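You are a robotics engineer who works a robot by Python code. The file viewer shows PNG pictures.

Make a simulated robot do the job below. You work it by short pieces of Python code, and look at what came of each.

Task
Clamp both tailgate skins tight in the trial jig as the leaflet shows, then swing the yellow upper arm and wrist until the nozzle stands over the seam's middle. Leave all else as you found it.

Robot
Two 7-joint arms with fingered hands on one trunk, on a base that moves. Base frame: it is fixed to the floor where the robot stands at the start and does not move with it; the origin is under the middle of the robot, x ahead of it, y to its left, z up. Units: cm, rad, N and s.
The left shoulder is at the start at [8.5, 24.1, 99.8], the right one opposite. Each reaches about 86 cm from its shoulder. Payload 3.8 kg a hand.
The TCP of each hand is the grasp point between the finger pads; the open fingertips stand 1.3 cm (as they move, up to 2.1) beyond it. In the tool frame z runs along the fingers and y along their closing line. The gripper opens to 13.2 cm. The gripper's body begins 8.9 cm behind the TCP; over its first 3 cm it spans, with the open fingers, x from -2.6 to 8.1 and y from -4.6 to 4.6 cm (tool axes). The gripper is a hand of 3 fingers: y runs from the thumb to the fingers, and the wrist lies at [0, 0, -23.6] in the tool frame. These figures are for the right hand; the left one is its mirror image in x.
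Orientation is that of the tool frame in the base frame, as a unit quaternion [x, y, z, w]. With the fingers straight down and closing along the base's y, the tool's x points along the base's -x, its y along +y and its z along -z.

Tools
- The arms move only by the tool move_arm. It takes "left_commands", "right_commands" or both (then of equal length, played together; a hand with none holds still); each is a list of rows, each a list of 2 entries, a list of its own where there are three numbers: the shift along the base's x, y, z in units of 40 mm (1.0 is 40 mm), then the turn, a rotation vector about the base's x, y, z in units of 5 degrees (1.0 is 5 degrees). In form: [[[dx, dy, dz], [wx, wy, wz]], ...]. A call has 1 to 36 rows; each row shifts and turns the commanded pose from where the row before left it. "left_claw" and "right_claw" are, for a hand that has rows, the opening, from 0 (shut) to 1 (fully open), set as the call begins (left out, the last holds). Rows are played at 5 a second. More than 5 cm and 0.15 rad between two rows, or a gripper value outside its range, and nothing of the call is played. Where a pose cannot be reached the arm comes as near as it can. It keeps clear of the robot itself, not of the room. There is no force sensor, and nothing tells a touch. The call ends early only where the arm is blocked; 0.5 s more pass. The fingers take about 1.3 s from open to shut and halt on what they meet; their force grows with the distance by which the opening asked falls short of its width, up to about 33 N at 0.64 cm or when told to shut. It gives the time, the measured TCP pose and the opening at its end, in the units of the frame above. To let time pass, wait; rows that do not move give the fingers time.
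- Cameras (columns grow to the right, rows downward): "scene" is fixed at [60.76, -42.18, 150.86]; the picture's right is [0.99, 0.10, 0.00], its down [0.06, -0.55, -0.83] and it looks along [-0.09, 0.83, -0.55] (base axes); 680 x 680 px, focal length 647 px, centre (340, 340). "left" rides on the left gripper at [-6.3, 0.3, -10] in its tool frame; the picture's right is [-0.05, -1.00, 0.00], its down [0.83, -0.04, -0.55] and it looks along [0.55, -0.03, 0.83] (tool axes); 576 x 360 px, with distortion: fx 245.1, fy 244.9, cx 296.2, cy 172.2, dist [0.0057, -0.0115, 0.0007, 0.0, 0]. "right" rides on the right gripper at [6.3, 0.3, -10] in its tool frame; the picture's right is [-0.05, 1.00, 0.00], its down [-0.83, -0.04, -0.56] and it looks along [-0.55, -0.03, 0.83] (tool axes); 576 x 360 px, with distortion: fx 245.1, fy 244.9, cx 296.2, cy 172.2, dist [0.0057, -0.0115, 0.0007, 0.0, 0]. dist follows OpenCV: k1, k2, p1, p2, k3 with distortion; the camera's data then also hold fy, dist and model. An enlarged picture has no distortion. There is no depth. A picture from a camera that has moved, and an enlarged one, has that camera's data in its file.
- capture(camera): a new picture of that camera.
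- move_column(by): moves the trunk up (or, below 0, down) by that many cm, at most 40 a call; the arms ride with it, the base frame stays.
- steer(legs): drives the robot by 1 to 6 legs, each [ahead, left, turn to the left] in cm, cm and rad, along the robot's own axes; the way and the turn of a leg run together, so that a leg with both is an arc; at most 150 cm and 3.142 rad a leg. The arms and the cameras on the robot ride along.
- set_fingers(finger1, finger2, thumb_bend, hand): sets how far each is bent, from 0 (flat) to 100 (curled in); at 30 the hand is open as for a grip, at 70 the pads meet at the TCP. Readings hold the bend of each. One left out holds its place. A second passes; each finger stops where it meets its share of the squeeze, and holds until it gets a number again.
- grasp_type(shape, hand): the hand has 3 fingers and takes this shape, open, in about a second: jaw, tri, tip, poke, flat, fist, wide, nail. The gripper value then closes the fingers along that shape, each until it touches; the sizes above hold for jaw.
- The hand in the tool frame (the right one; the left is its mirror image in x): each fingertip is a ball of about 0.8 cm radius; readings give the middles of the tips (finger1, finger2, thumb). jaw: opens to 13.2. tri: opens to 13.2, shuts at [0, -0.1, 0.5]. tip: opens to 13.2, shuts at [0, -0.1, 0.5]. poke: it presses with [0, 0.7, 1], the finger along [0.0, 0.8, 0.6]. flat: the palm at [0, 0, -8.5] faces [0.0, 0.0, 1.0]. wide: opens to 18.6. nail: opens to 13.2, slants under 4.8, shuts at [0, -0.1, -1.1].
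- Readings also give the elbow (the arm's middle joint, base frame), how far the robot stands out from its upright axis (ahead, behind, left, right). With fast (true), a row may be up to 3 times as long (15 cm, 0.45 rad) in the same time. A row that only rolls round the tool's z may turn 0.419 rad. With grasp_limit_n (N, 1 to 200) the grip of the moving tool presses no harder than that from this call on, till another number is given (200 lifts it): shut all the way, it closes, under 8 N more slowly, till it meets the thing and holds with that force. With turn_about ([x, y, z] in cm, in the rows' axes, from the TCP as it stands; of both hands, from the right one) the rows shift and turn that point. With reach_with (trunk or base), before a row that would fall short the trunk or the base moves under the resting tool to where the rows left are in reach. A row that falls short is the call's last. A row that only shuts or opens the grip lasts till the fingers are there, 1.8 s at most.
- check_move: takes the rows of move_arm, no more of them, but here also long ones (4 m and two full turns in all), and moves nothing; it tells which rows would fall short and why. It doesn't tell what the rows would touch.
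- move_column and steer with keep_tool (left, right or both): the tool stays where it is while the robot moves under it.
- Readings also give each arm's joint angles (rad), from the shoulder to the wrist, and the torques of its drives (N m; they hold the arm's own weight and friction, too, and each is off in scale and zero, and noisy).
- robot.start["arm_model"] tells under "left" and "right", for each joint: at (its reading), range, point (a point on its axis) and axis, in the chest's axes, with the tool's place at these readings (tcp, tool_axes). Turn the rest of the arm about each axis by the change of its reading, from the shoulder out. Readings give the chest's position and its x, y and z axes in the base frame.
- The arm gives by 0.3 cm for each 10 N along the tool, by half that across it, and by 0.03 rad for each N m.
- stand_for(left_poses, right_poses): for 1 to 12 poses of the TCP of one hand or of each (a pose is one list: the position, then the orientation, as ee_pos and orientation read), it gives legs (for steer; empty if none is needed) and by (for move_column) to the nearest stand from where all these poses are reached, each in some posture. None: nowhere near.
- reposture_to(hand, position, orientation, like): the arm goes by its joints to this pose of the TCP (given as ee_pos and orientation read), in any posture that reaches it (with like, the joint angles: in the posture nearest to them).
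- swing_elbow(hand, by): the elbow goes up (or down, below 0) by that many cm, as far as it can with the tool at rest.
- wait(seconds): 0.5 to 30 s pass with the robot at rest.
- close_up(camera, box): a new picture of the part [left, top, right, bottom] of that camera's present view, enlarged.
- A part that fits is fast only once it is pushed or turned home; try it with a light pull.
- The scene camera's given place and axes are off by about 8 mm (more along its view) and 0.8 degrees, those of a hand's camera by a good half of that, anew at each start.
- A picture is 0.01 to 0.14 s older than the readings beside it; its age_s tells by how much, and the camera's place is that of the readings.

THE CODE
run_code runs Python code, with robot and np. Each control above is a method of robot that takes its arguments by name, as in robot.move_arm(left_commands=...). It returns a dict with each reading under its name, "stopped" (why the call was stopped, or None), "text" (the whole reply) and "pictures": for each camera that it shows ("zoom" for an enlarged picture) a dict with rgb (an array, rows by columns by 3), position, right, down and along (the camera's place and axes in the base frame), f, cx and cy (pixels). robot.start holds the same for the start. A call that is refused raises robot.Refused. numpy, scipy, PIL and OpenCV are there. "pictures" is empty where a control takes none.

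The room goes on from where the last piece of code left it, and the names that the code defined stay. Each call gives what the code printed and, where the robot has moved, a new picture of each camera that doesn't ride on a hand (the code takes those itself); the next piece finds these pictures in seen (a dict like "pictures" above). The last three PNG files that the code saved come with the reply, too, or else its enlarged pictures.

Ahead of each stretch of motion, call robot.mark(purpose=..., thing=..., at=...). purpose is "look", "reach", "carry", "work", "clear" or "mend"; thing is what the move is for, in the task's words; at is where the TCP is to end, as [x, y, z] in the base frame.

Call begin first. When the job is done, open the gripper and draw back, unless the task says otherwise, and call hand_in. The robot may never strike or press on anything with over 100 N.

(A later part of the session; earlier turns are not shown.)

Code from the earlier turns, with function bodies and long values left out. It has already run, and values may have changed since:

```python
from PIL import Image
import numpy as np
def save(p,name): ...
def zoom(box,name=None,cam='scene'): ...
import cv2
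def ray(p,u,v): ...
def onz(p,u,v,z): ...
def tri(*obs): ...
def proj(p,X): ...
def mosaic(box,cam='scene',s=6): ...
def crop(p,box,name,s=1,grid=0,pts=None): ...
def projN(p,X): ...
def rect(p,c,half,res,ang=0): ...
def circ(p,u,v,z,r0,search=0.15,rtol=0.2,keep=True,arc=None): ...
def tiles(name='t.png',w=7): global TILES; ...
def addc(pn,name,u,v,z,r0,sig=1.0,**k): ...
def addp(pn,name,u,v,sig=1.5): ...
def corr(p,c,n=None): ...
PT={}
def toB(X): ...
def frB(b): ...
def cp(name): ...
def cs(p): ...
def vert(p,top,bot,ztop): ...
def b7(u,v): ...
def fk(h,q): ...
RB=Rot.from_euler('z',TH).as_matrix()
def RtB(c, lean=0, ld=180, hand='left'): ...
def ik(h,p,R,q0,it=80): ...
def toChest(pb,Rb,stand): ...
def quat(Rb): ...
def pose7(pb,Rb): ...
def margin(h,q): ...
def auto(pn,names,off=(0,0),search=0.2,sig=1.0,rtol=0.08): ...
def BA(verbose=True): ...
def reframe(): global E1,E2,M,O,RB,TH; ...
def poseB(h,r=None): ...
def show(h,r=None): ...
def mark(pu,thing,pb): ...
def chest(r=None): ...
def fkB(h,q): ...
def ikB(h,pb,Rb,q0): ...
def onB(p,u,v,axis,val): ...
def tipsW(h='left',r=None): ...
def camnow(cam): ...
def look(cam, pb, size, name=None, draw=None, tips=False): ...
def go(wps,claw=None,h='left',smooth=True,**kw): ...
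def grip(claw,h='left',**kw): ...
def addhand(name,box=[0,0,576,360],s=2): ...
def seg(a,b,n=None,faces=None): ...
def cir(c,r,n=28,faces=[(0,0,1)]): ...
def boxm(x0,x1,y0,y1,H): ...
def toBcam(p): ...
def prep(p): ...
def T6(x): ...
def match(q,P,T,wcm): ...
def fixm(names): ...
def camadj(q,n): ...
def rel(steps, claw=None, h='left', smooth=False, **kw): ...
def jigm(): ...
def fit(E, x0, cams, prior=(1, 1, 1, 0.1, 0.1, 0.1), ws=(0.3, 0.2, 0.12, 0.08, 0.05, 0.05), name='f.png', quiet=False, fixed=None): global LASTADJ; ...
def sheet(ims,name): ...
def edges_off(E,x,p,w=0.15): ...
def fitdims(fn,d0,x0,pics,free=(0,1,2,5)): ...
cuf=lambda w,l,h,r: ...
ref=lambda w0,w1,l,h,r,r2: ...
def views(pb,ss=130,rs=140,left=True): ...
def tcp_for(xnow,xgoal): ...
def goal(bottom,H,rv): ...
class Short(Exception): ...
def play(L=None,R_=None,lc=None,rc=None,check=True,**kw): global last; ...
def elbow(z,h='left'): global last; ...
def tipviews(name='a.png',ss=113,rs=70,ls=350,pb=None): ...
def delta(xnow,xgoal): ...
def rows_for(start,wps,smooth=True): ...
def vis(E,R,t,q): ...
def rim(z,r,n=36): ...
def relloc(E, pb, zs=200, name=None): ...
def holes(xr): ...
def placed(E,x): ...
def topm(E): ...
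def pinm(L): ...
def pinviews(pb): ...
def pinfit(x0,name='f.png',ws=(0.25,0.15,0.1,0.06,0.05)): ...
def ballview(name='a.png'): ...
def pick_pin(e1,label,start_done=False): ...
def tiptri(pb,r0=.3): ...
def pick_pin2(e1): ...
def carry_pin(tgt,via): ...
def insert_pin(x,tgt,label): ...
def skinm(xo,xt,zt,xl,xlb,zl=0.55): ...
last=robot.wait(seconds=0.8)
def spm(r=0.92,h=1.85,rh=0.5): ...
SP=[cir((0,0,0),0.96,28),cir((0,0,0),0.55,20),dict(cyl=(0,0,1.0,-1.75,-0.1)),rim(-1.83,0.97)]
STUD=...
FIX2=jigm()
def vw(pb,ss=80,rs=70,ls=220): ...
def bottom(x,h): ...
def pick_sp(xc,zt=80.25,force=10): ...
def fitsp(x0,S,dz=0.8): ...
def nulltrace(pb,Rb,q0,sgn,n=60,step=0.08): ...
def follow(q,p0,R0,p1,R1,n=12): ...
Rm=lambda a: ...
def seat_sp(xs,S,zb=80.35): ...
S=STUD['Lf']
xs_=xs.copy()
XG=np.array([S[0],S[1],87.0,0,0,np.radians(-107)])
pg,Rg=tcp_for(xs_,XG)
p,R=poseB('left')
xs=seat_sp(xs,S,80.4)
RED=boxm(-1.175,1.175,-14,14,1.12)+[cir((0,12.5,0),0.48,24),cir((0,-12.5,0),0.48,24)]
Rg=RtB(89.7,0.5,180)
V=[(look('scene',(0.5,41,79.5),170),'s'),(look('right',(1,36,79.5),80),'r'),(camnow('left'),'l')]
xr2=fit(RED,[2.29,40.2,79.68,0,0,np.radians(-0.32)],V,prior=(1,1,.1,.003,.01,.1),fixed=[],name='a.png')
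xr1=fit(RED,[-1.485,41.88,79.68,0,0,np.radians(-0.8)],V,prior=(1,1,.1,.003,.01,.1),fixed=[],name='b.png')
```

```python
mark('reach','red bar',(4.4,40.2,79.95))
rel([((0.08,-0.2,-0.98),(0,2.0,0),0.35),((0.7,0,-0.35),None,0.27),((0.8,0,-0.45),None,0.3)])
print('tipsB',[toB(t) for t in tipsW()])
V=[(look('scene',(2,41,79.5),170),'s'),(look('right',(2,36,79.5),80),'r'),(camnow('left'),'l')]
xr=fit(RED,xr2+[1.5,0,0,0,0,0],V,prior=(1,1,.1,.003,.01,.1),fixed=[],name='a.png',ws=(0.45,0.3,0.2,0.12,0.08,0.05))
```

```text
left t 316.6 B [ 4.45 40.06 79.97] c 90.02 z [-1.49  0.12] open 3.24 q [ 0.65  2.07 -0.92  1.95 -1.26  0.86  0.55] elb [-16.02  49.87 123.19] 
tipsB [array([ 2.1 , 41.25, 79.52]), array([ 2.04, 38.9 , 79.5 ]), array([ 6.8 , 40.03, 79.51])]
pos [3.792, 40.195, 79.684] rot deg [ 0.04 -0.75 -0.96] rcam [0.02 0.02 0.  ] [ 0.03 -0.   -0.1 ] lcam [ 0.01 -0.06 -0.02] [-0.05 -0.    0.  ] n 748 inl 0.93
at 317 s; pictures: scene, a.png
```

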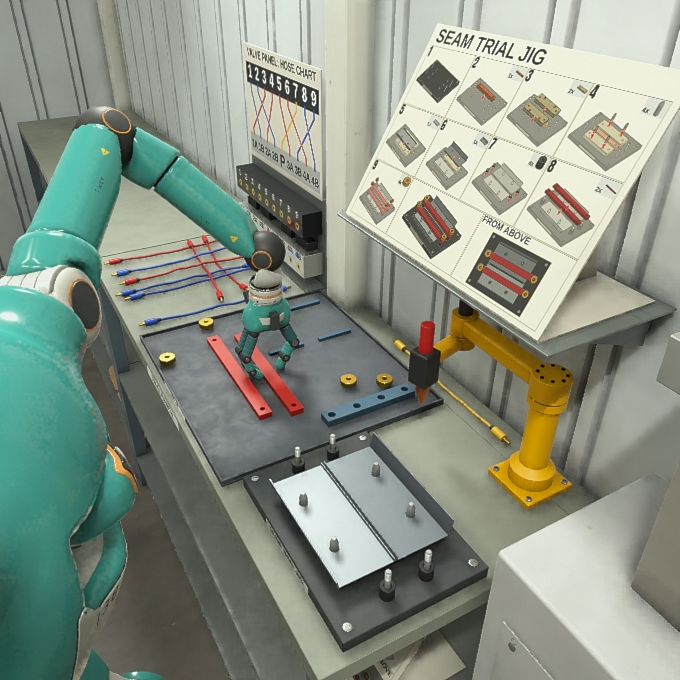

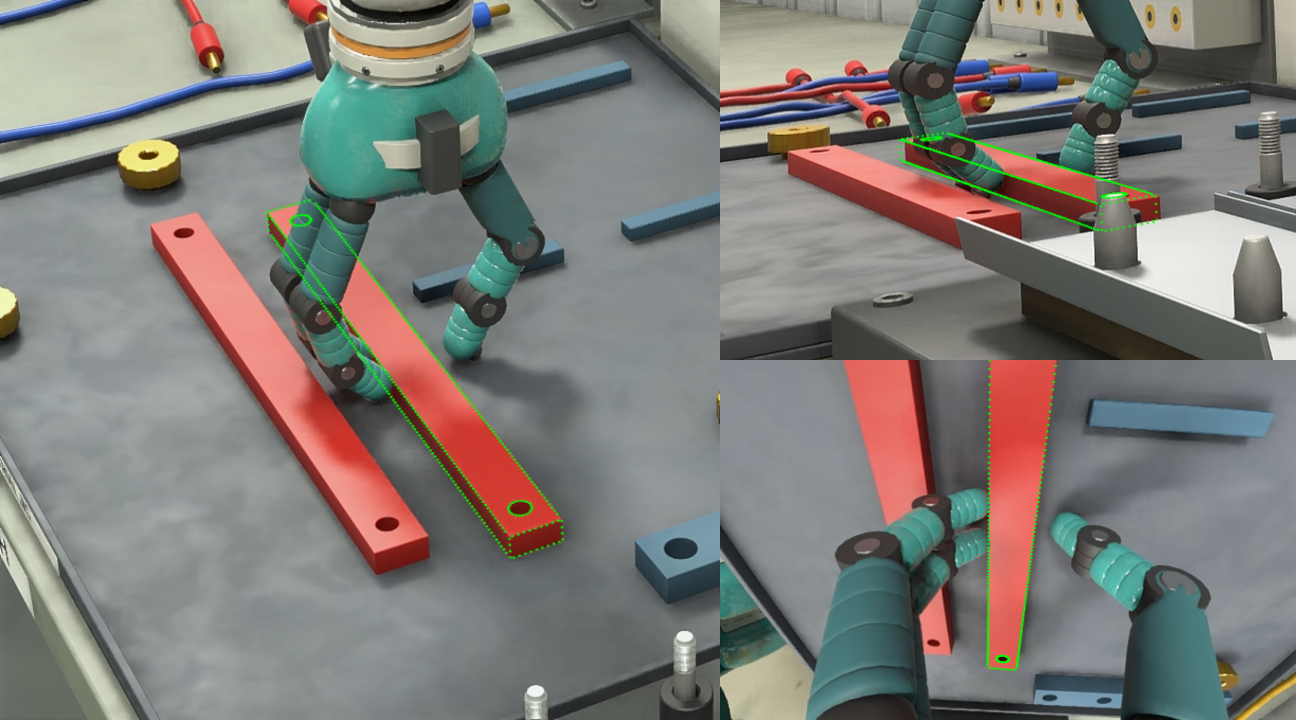

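```python
rel([((-0.4,0.12,-0.14),None,0.25)])
grip(0,grasp_limit_n=22)
print('tipsB',[toB(t) for t in tipsW()])
mark('carry','red bar',(4.0,40,81.3))
rel([((0,0,0.4),None,0.14),((0,0,1.0),None,0.35)])
print('tipsB',[toB(t) for t in tipsW()])
V=[(look('scene',(3,41,80.5),170),'s'),(look('right',(3,36,80.5),80),'r'),(camnow('left'),'l')]
xr=fit(RED,xr+[0.1,0,1.35,0,0,0],V,prior=(1,1,.5,.05,.1,.1),fixed=[],name='a.png',ws=(0.5,0.35,0.2,0.12,0.08,0.05))
```

```text
left t 317.5 B [ 4.03 40.17 80.05] c 89.86 z [-1.03  0.24] open 3.08 q [ 0.65  2.08 -0.92  1.97 -1.26  0.84  0.55] elb [-15.84  49.69 123.24] 
left t 319.0 B [ 4.01 40.11 79.93] c 89.86 z [-1.18  0.28] open 2.03 q [ 0.65  2.08 -0.92  1.97 -1.26  0.84  0.55] elb [-15.78  49.42 123.4 ] 
tips [[-1.23, 1.96, 0.53], [1.18, 1.95, 0.51], [0.01, -1.54, 0.27]] [63.0, 63.0, 66.0]
tipsB [array([ 2.05, 41.35, 79.45]), array([ 2.05, 38.94, 79.45]), array([ 5.55, 40.1 , 79.63])]
left t 320.7 B [ 3.66 40.2  81.12] c 90.02 z [-1.44  0.02] open 2.02 q [ 0.66  2.12 -0.92  1.98 -1.23  0.85  0.53] elb [-16.31  49.34 124.34] 
tipsB [array([ 1.69, 41.43, 80.64]), array([ 1.5 , 38.98, 80.7 ]), array([ 5.11, 40.14, 80.6 ])]
pos [3.38, 40.198, 80.958] rot deg [ 0.35 -0.79 -0.69] rcam [0.02 0.02 0.05] [ 0.01 -0.05  0.01] lcam [-0.24  0.01 -0.09] [0.05 0.09 0.04] n 675 inl 0.87
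at 321 s; pictures: scene, a.png
```

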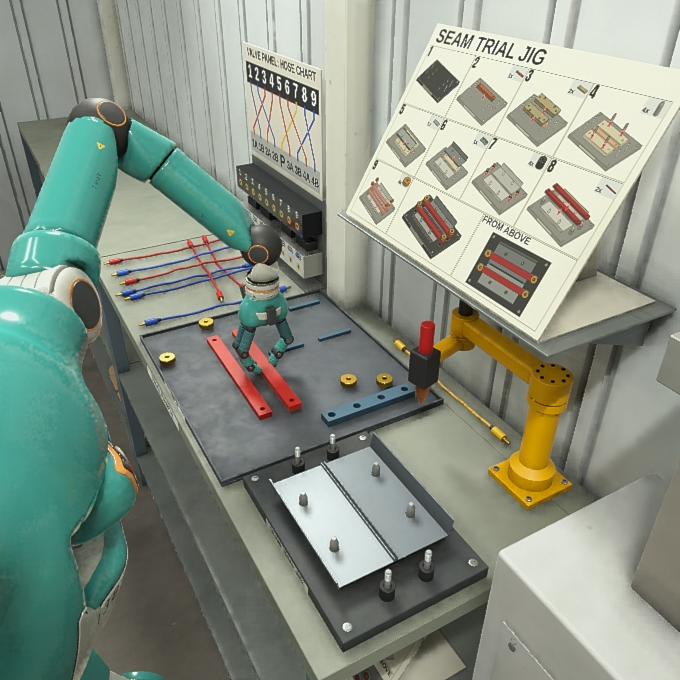

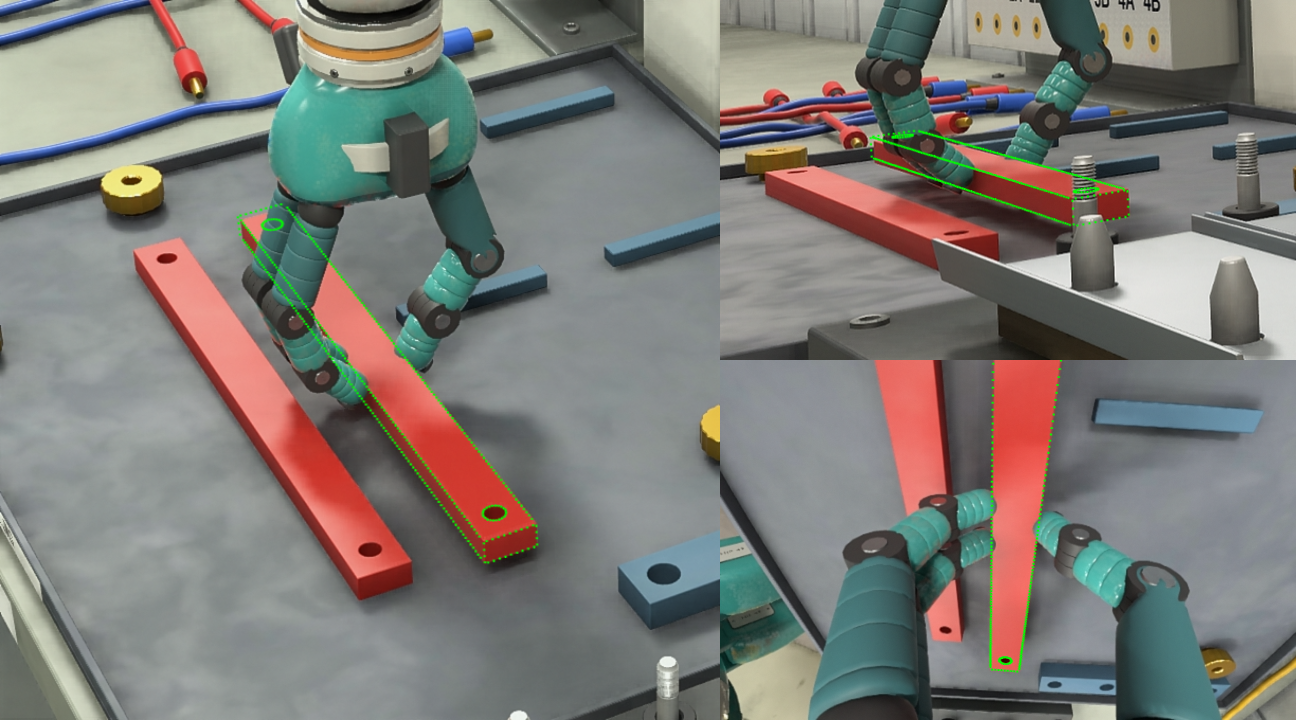

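```python
XG=np.array([3.0,0.005,86.25,0,0,0]); pg,Rg=tcp_for(xr,XG); print(pg)
mark('carry','red bar',pg)
go([((3.7,40,83),None,0.9),((3.7,37,86.3),None,1.5),((3.6,30,87.4),Rg,2.0),(pg+[0,3,0.8],Rg,2.4),(pg+[0,0.3,0.35],Rg,1.0),(pg,Rg,0.4)])
def vbar(e1,z):
    return [(look('scene',(e1,12.5,z),70),'s'),(look('scene',(e1,-12.5,z),80),'s'),(look('right',(e1,-11,z),130),'r'),(look('right',(e1,12,z),60),'r'),(camnow('left'),'l')]
def fitbar(x0,ws=(0.4,0.3,0.2,0.12,0.08,0.05)):
    V=vbar(x0[0],x0[2]-0.8)
    x=fit(RED,x0,V,prior=(1,1,1,.1,.1,.1),fixed=FIX3,ws=ws,name='f.png'); R,t=T6(x)
    print('holes',t+R@[0,12.5,-1.12],t+R@[0,-12.5,-1.12]); return x
FIX3=[]
for n in ['tRf','tRb','tLf','tLb']:
    b=toB(PT[n]); FIX3+=[cir(b,.3,14),dict(cyl=(b[0],b[1],.4,82.1,b[2]-1.6))]
for n in ['scNR','scNL','scFR','scFL']: FIX3.append(cir(toB(PT[n]),.58,20))
xr=fitbar(XG)
```

```text
[ 3.29  0.01 86.41]
left t 326.7 B [ 3.49  0.11 86.42] c 90.54 z [-2.25 -0.16] open 2.02 q [ 1.5   0.98 -0.93  1.89 -1.67  1.73  1.59] elb [  1.53  29.47 105.6 ] 
pos [3.18, -0.011, 86.138] rot deg [-0.62 -0.59 -0.23] rcam [ 0.07 -0.04  0.02] [ 0.05 -0.09  0.05] lcam [-0.02  0.02 -0.05] [-0.02 -0.04  0.01] n 1165 inl 0.91
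holes [ 3.24 12.48 84.88] [  3.14 -12.52  85.15]
at 327 s; pictures: scene
```

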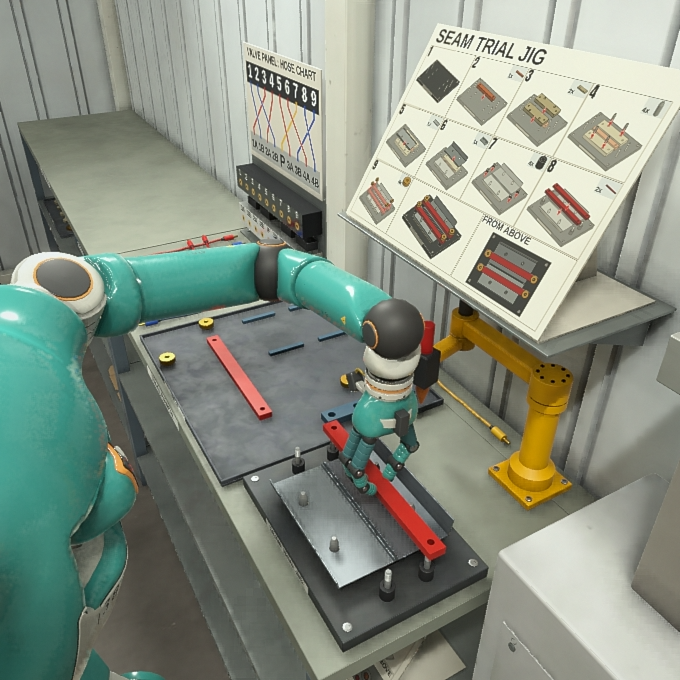

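```python
def small(n='f.png',o='g.png'):
    im=np.array(Image.open(n)); H,W=im.shape[:2]
    im=np.vstack([cv2.resize(im[:,:1440],(1152,576)),im[:,1440:1440+1152]]); Image.fromarray(im).save(o)
small()
```

```text
at 327 s; pictures: g.png
```

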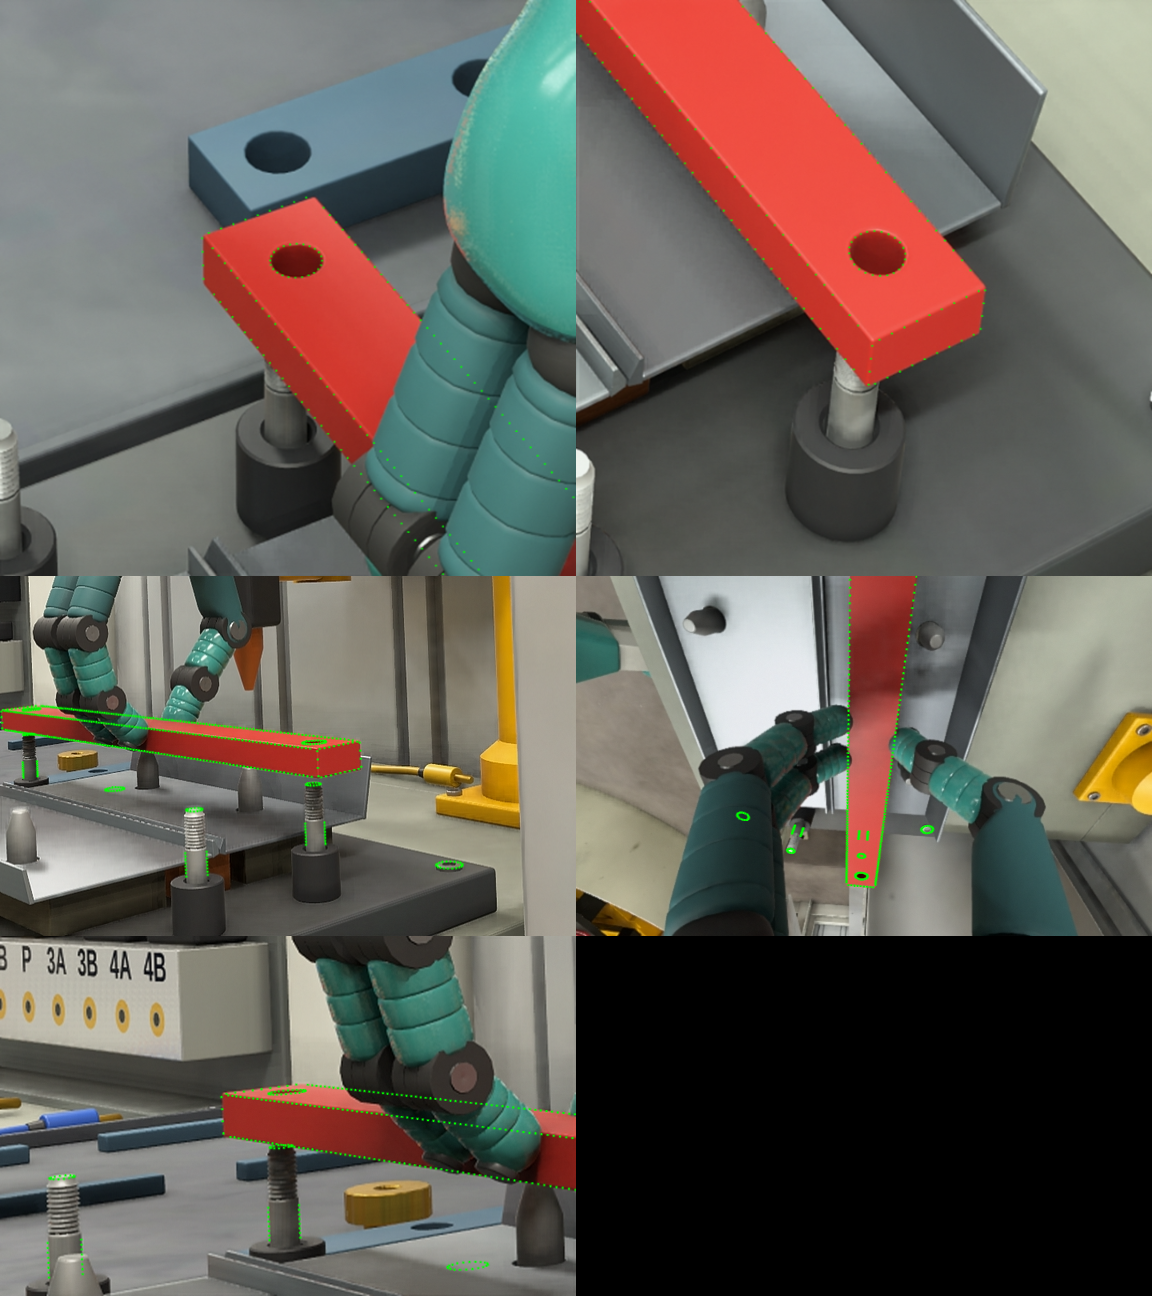

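```python
XG=np.array([3.0,0.005,85.9,0,0,0]); d,w=delta(xr,XG); print(d,w)
rel([(d,w,0.15,0.02)])
xr=fitbar(XG,ws=(0.25,0.2,0.12,0.08,0.05)); small()
```

```text
[-0.18  0.01 -0.24] [0.62 0.59 0.23]
left t 327.4 B [ 3.49  0.06 86.22] c 90.52 z [-2.84  0.7 ] open 2.02 q [ 1.5   0.97 -0.94  1.87 -1.67  1.74  1.59] elb [  1.71  29.36 105.61] 
pos [3.112, 0.068, 85.861] rot deg [ 0.49  0.37 -0.32] rcam [ 0.07 -0.04  0.05] [ 0.   -0.12  0.06] lcam [-0.17 -0.   -0.02] [-0.03  0.03 -0.02] n 1154 inl 0.89
holes [ 3.18 12.58 84.85] [  3.03 -12.42  84.63]
at 327 s; pictures: scene, g.png
```

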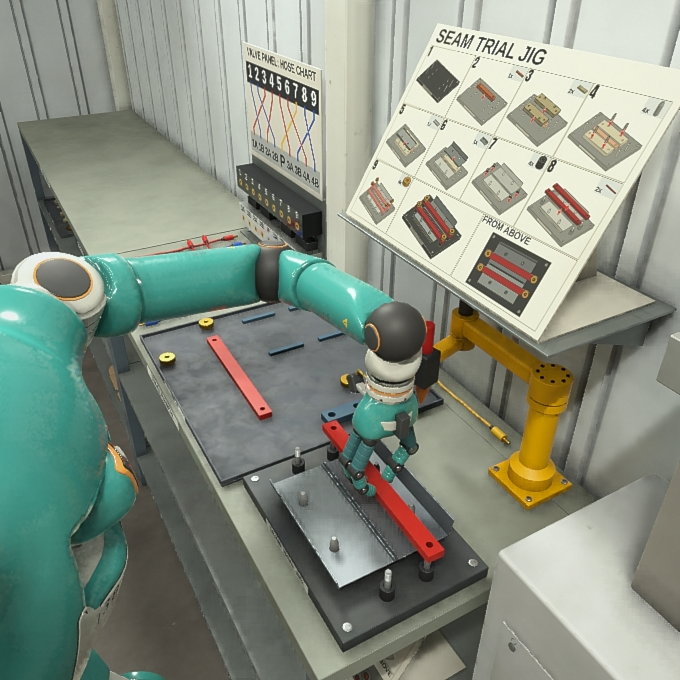

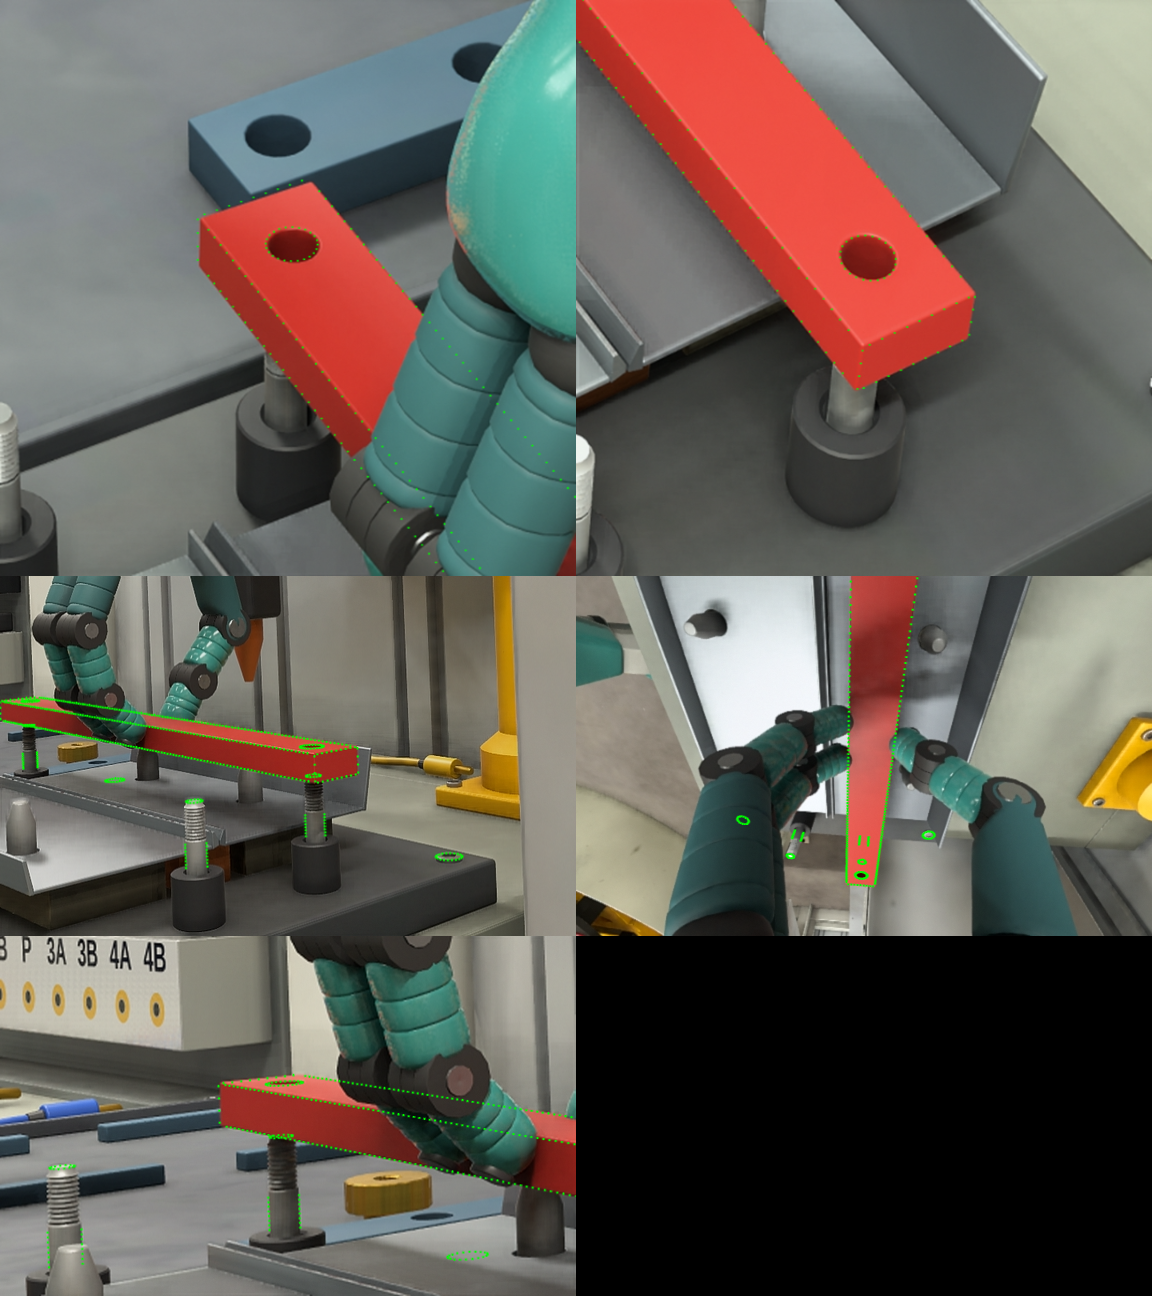

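```python
rel([((-0.11,-0.07,-0.05),(0,0,0.36),0.15,0.02),((0,0,-0.15),None,0.15)])
xr=fitbar(xr+[-0.11,-0.07,-0.2,0,0,0.005],ws=(0.25,0.2,0.12,0.08,0.05))
```

```text
left t 328.2 B [ 3.32  0.17 86.1 ] c 91.03 z [-2.84  0.68] open 2.02 q [ 1.49  0.97 -0.94  1.88 -1.67  1.74  1.6 ] elb [  1.5   29.41 105.09] 
pos [3.022, 0.008, 85.656] rot deg [0.53 0.23 0.08] rcam [ 0.07 -0.04  0.03] [ 0.04 -0.09  0.05] lcam [-0.09  0.01 -0.11] [-0.   -0.04 -0.05] n 1130 inl 0.89
holes [ 3.   12.52 84.65] [  3.03 -12.48  84.42]
at 328 s; pictures: scene
```

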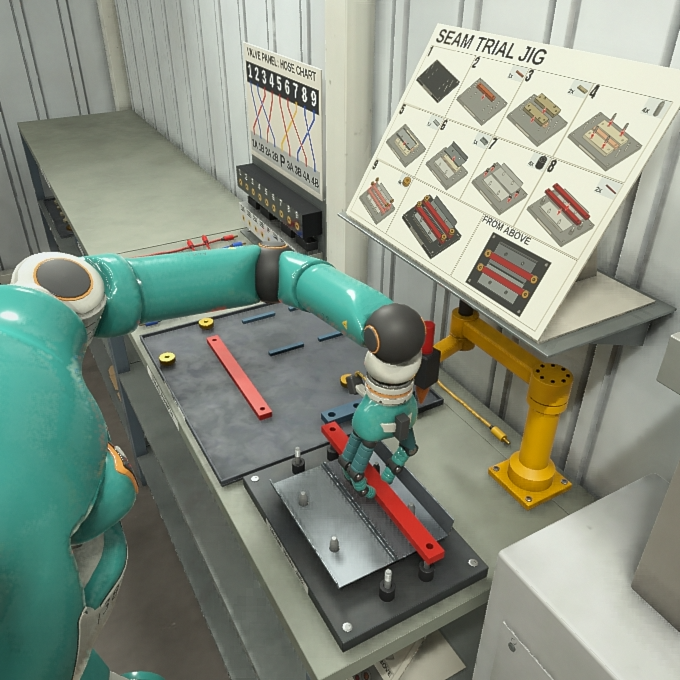

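```python
mark('carry','red bar',(3.32,0.17,83.8))
rel([((0,0,-0.9),None,0.22)])
xr=fitbar(xr+[0,0,-0.9,0,0,0],ws=(0.3,0.2,0.12,0.08,0.05))
assert abs(np.degrees(xr[3]))<1.2 and xr[2]<84.95
rel([((0,0,83.42-xr[2]),None,0.35)])
xr=fitbar(np.r_[xr[:2],83.42,xr[3:]],ws=(0.3,0.2,0.12,0.08,0.05)); small(); print('tipsB',[toB(t) for t in tipsW()])
```

```text
left t 329.5 B [ 3.25  0.15 84.93] c 91.03 z [-2.84  0.68] open 2.02 q [ 1.48  0.96 -0.95  1.87 -1.69  1.72  1.59] elb [  1.35  29.05 104.76] 
pos [3.03, 0.038, 84.635] rot deg [0.65 0.26 0.08] rcam [ 0.07 -0.05  0.04] [ 0.1  -0.05  0.04] lcam [ 0.01 -0.02  0.02] [-0.07 -0.03 -0.  ] n 1144 inl 0.88
holes [ 3.01 12.55 83.66] [  3.04 -12.45  83.37]
left t 330.6 B [ 3.38  0.04 83.99] c 91.03 z [-2.84  0.68] open 2.02 q [ 1.46  0.96 -0.96  1.87 -1.71  1.71  1.59] elb [  1.07  29.45 104.36] 
pos [2.988, 0.066, 83.488] rot deg [0.55 0.27 0.05] rcam [ 0.06 -0.01  0.05] [ 0.02 -0.09  0.01] lcam [-0.03 -0.06 -0.04] [-0.06 -0.    0.01] n 1128 inl 0.89
holes [ 2.97 12.58 82.49] [  2.99 -12.42  82.25]
tipsB [array([ 1.38,  1.24, 83.57]), array([ 1.46, -1.16, 83.64]), array([ 4.82,  0.01, 83.44])]
at 331 s; pictures: scene, g.png
```

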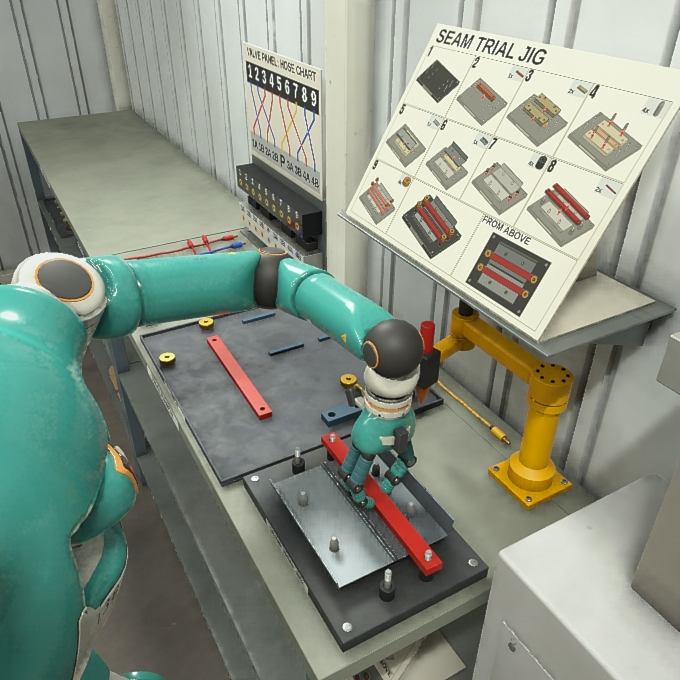

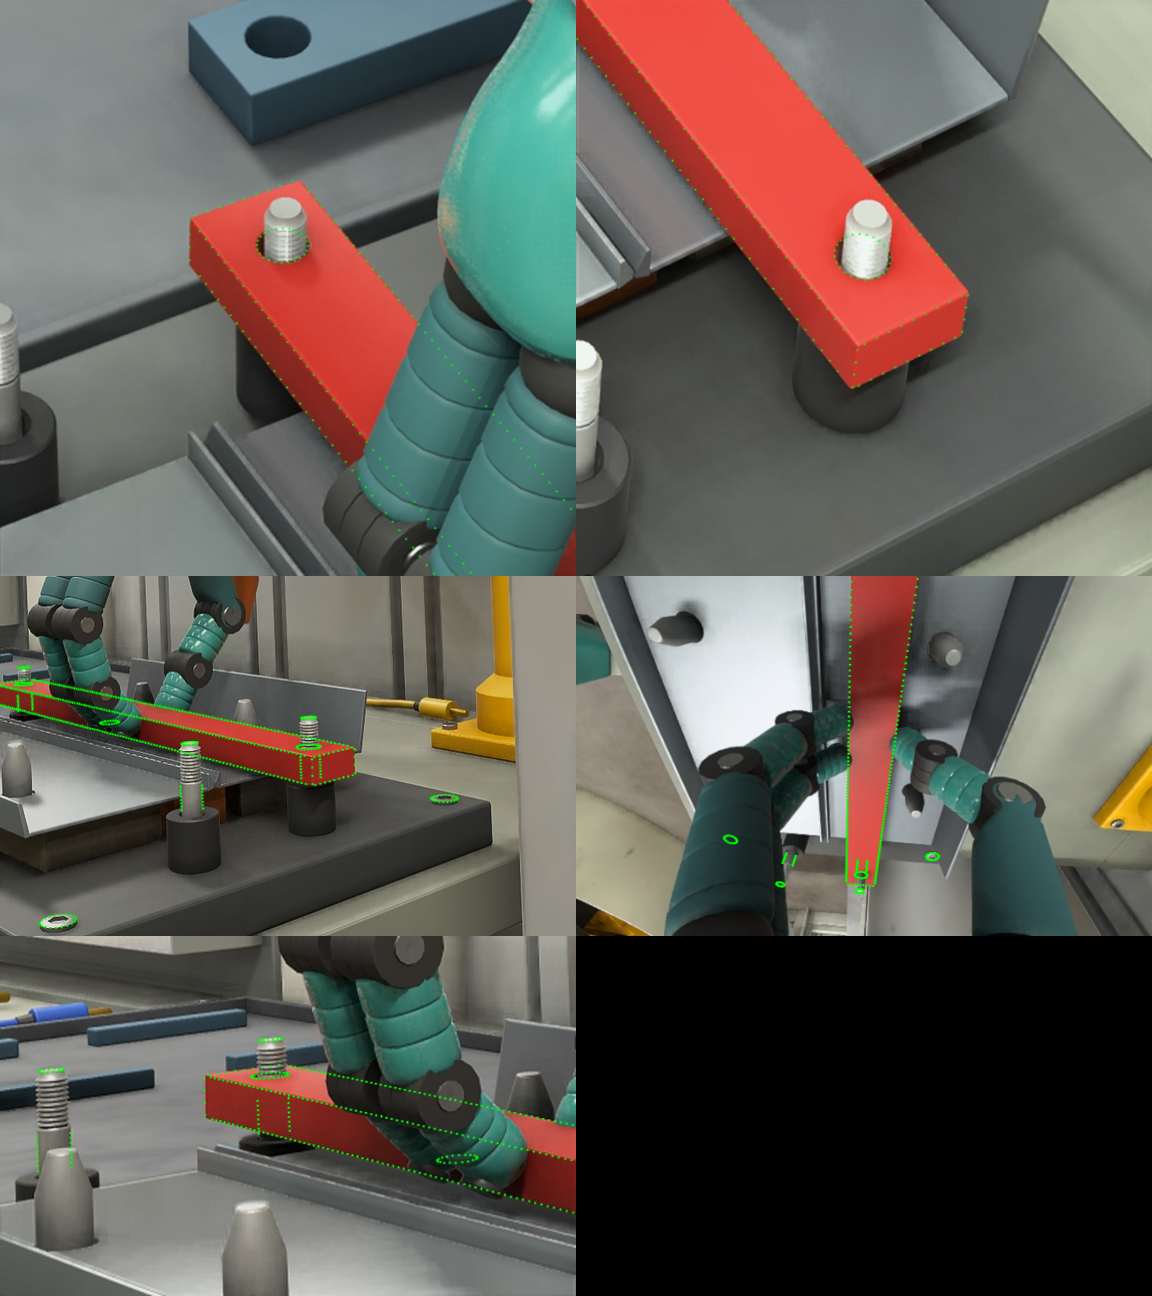

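```python
mark('clear','red bar',(3.3,0,86.5))
grip(3.2/13.2)
mark('reach','red bar',(-1.45,41.87,81.3))
Rg=RtB(89.2,1.5,0)
go([((3.35,0.3,86.2),None,1.3),((3,8,87.3),Rg,3.0),((2,24,86.5),Rg,3.6),((-1.2,40.5,82.6),Rg,3.2),((-1.45,41.87,81.3),Rg,0.8)])
V=[(look('scene',(-1,41,79.5),170),'s'),(look('right',(-1,36,79.5),80),'r'),(camnow('left'),'l')]
xr1=fit(RED,xr1,V,prior=(1,1,.1,.003,.01,.1),fixed=[],name='b.png'); adj=LASTADJ.copy()
print('tipsB',[toB(t) for t in tipsW()], RB.T@adj[6:9])
XRB=fit(RED,[3,0,83.03,0,0,0],[(look('scene',(3,0,82),220),'s'),(look('right',(3,-6,82),200),'r')],prior=(1,1,1,.1,.1,.1),fixed=FIX3,name='a.png')
```

```text
left t 331.9 B [ 3.38  0.04 83.98] c 91.03 z [-2.84  0.68] open 3.1 q [ 1.46  0.96 -0.96  1.87 -1.71  1.71  1.59] elb [  1.39  29.23 104.26] 
tips [[-1.16, 2.42, 0.45], [1.23, 2.38, 0.49], [0.0, -2.4, 0.4]] [61.0, 60.0, 61.0]
left t 336.5 B [-1.51 41.89 81.24] c 89.20 z [-1.38 -0.07] open 3.18 q [ 0.82  2.24 -1.21  2.14 -1.25  0.72  0.48] elb [-19.57  49.27 127.28] 
pos [-1.464, 41.899, 79.665] rot deg [ 0.04 -0.65 -0.8 ] rcam [0.02 0.04 0.  ] [ 0.07  0.02 -0.02] lcam [-0.02 -0.04  0.03] [-0.05  0.01 -0.08] n 811 inl 0.96
tipsB [array([-3.92, 43.09, 80.85]), array([-3.91, 40.69, 80.81]), array([ 0.99, 41.82, 80.74])] [-0.04 -0.02  0.03]
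pos [3.09, 0.076, 83.08] rot deg [-0.05 -1.11 -0.07] rcam [ 0.08 -0.01  0.07] [-0.01 -0.03  0.04] lcam [0. 0. 0.] [0. 0. 0.] n 994 inl 0.80
at 337 s; pictures: scene, b.png, a.png
```

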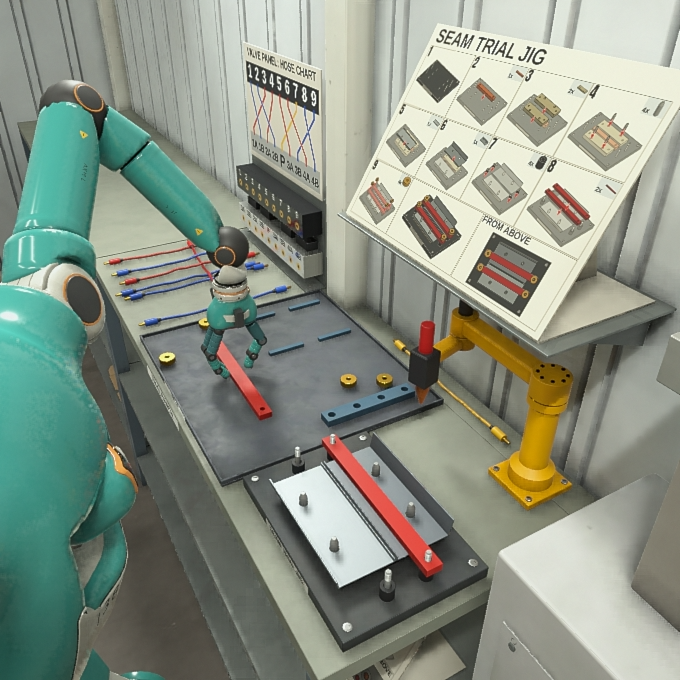

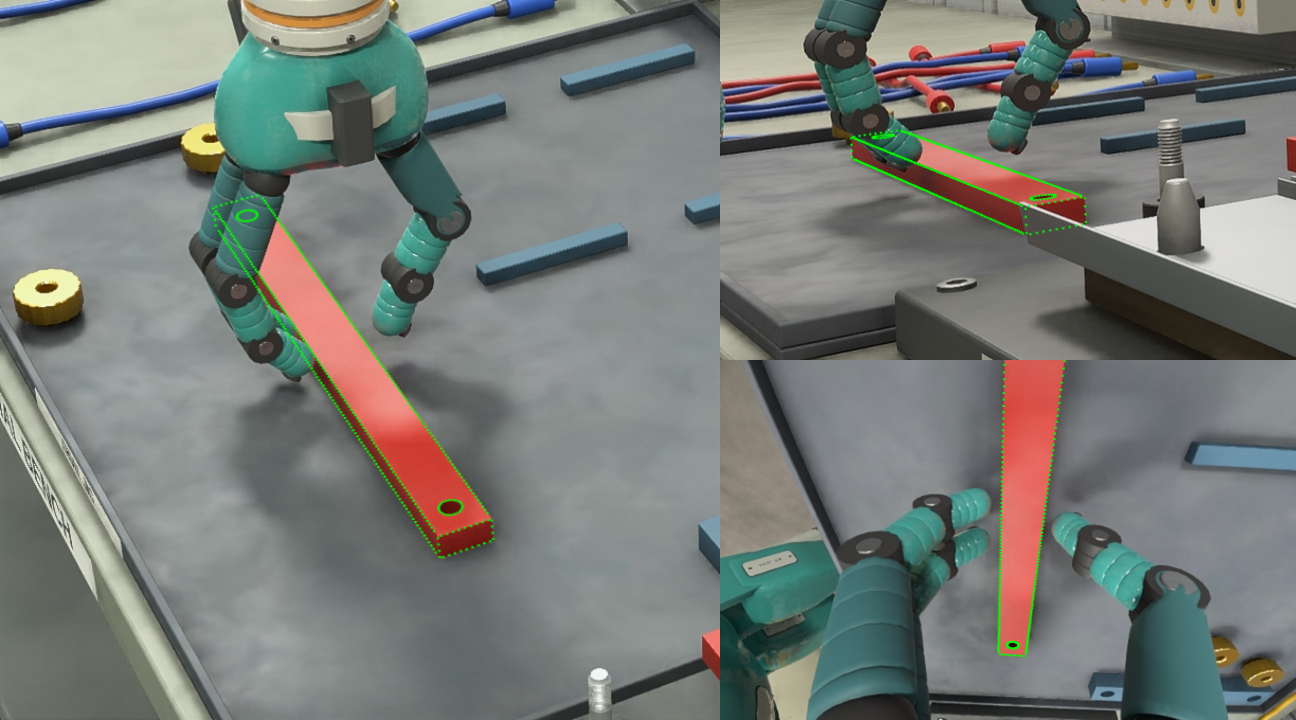

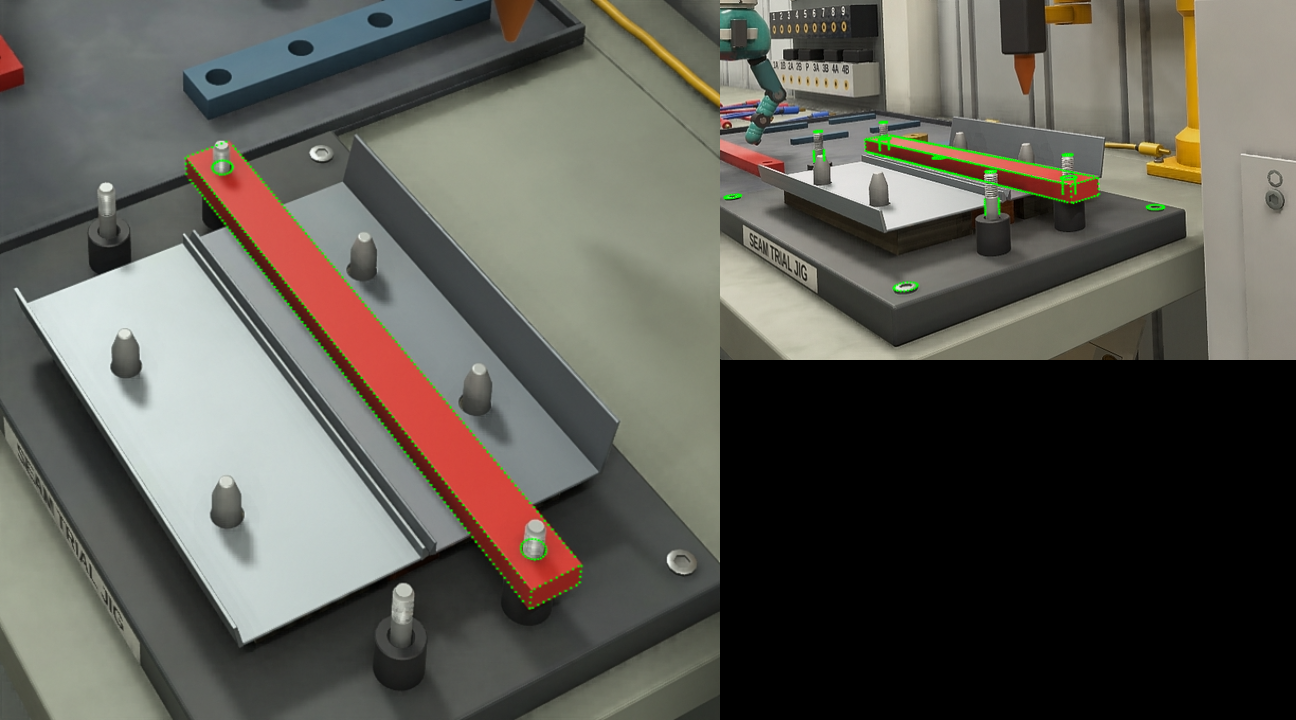

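```python
mark('reach','red bar',(-1.45,41.9,79.87))
rel([((0.07,0.03,-0.9),None,0.45),((0,0,-0.5),None,0.25)])
print('tipsB',[toB(t) for t in tipsW()])
grip(0,grasp_limit_n=22)
print('tipsB',[toB(t) for t in tipsW()])
mark('carry','red bar',(-1.45,41.9,81.3))
rel([((0,0,0.4),None,0.14),((0,0,1.0),None,0.35)])
print('tipsB',[toB(t) for t in tipsW()])
V=[(look('scene',(-1,41,80.5),170),'s'),(look('right',(-1,36,80.5),80),'r'),(camnow('left'),'l')]
xr=fit(RED,xr1+[0,0,1.3,0,0,0],V,prior=(1,1,.5,.05,.1,.1),fixed=[],name='a.png',ws=(0.5,0.35,0.2,0.12,0.08,0.05))
```

```text
left t 337.9 B [-1.53 41.81 80.01] c 89.35 z [-1.33  0.08] open 3.18 q [ 0.8   2.21 -1.2   2.13 -1.29  0.7   0.52] elb [-18.9   49.45 126.29] 
tipsB [array([-3.94, 43.  , 79.62]), array([-3.93, 40.61, 79.57]), array([ 0.97, 41.74, 79.51])]
left t 339.0 B [-1.51 41.68 79.86] c 89.25 z [-1.48 -0.12] open 2.1 q [ 0.8   2.21 -1.2   2.13 -1.29  0.7   0.52] elb [-19.02  49.57 126.21] 
tips [[-1.21, 1.68, 0.46], [1.22, 1.69, 0.56], [-0.02, -1.91, 0.24]] [65.0, 65.0, 63.0]
tipsB [array([-3.18, 42.91, 79.44]), array([-3.23, 40.48, 79.35]), array([ 0.39, 41.67, 79.57])]
left t 340.6 B [-1.48 41.82 81.08] c 89.25 z [-1.48 -0.12] open 2.04 q [ 0.81  2.24 -1.2   2.14 -1.25  0.72  0.49] elb [-19.5   49.3  127.11] 
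tipsB [array([-3.15, 43.06, 80.66]), array([-3.2 , 40.63, 80.57]), array([ 0.42, 41.82, 80.79])]
pos [-1.482, 41.939, 80.895] rot deg [-0.03 -0.86 -0.79] rcam [0.02 0.04 0.03] [ 0.08 -0.01 -0.02] lcam [-0.08 -0.03 -0.05] [-0.01  0.03 -0.12] n 709 inl 0.93
at 341 s; pictures: scene, a.png
```

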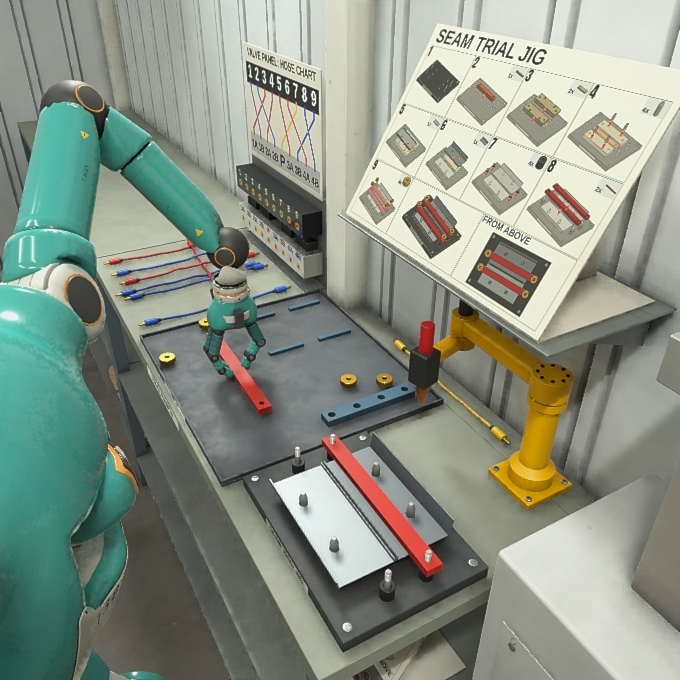

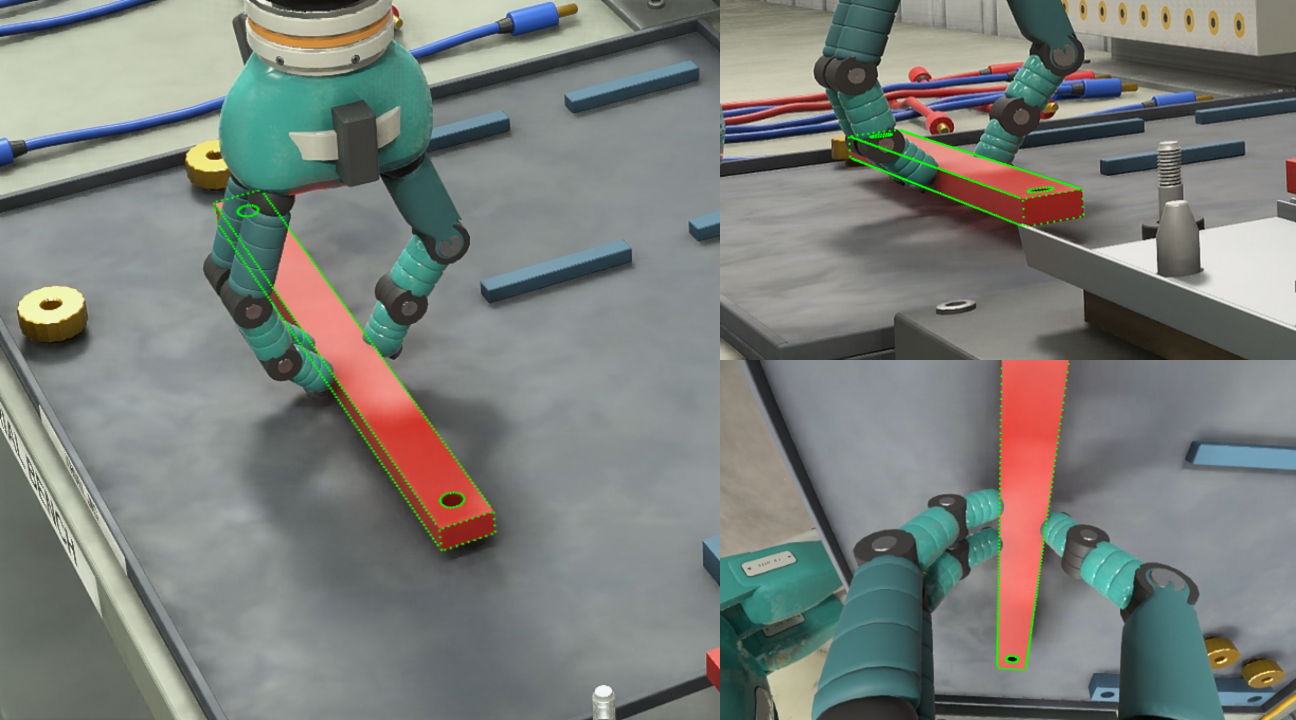

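```python
XG=np.array([-2.995,0.005,86.25,0,np.radians(-0.5),0]); pg,Rg=tcp_for(xr,XG); print(pg)
mark('carry','red bar',pg)
go([((-1.3,41.7,83),None,0.9),((0,38.5,86.3),None,1.5),((1.2,30,87.4),Rg,2.0),((1,17,87.4),Rg,2.4),(pg+[0.5,3,0.8],Rg,2.4),(pg+[0,0.3,0.35],Rg,1.0),(pg,Rg,0.4)])
FIX3=[]
for n in ['tRf','tRb','tLf','tLb']:
    b=toB(PT[n]); FIX3+=[cir(b,.3,14)]+([dict(cyl=(b[0],b[1],.4,82.1,b[2]-1.6))] if n[2]=='f' else [])
for n in ['scNR','scNL','scFR']: FIX3.append(cir(toB(PT[n]),.58,20))
Rb_,tb_=T6(XRB)
for e in RED[:12]:
    FIX3.append(dict(P=e['P']@Rb_.T+tb_,T=e['T']@Rb_.T,F=e['F']))
xr=fitbar(XG); small()
```

```text
[-2.99 -0.11 86.44]
left t 347.5 B [-2.97 -0.05 86.44] c 90.38 z [-1.89 -0.35] open 2.04 q [ 1.49  0.97 -0.95  2.11 -1.66  1.73  1.81] elb [  1.44  29.5  105.22] 
pos [-2.897, 0.206, 86.137] rot deg [-0.59 -0.87  0.17] rcam [ 0.1  -0.01  0.08] [0.07 0.07 0.03] lcam [-0.03 -0.05 -0.01] [-0.02 -0.04 -0.15] n 1527 inl 0.87
holes [-2.92 12.69 84.89] [ -2.84 -12.3   85.15]
at 347 s; pictures: scene, g.png
```

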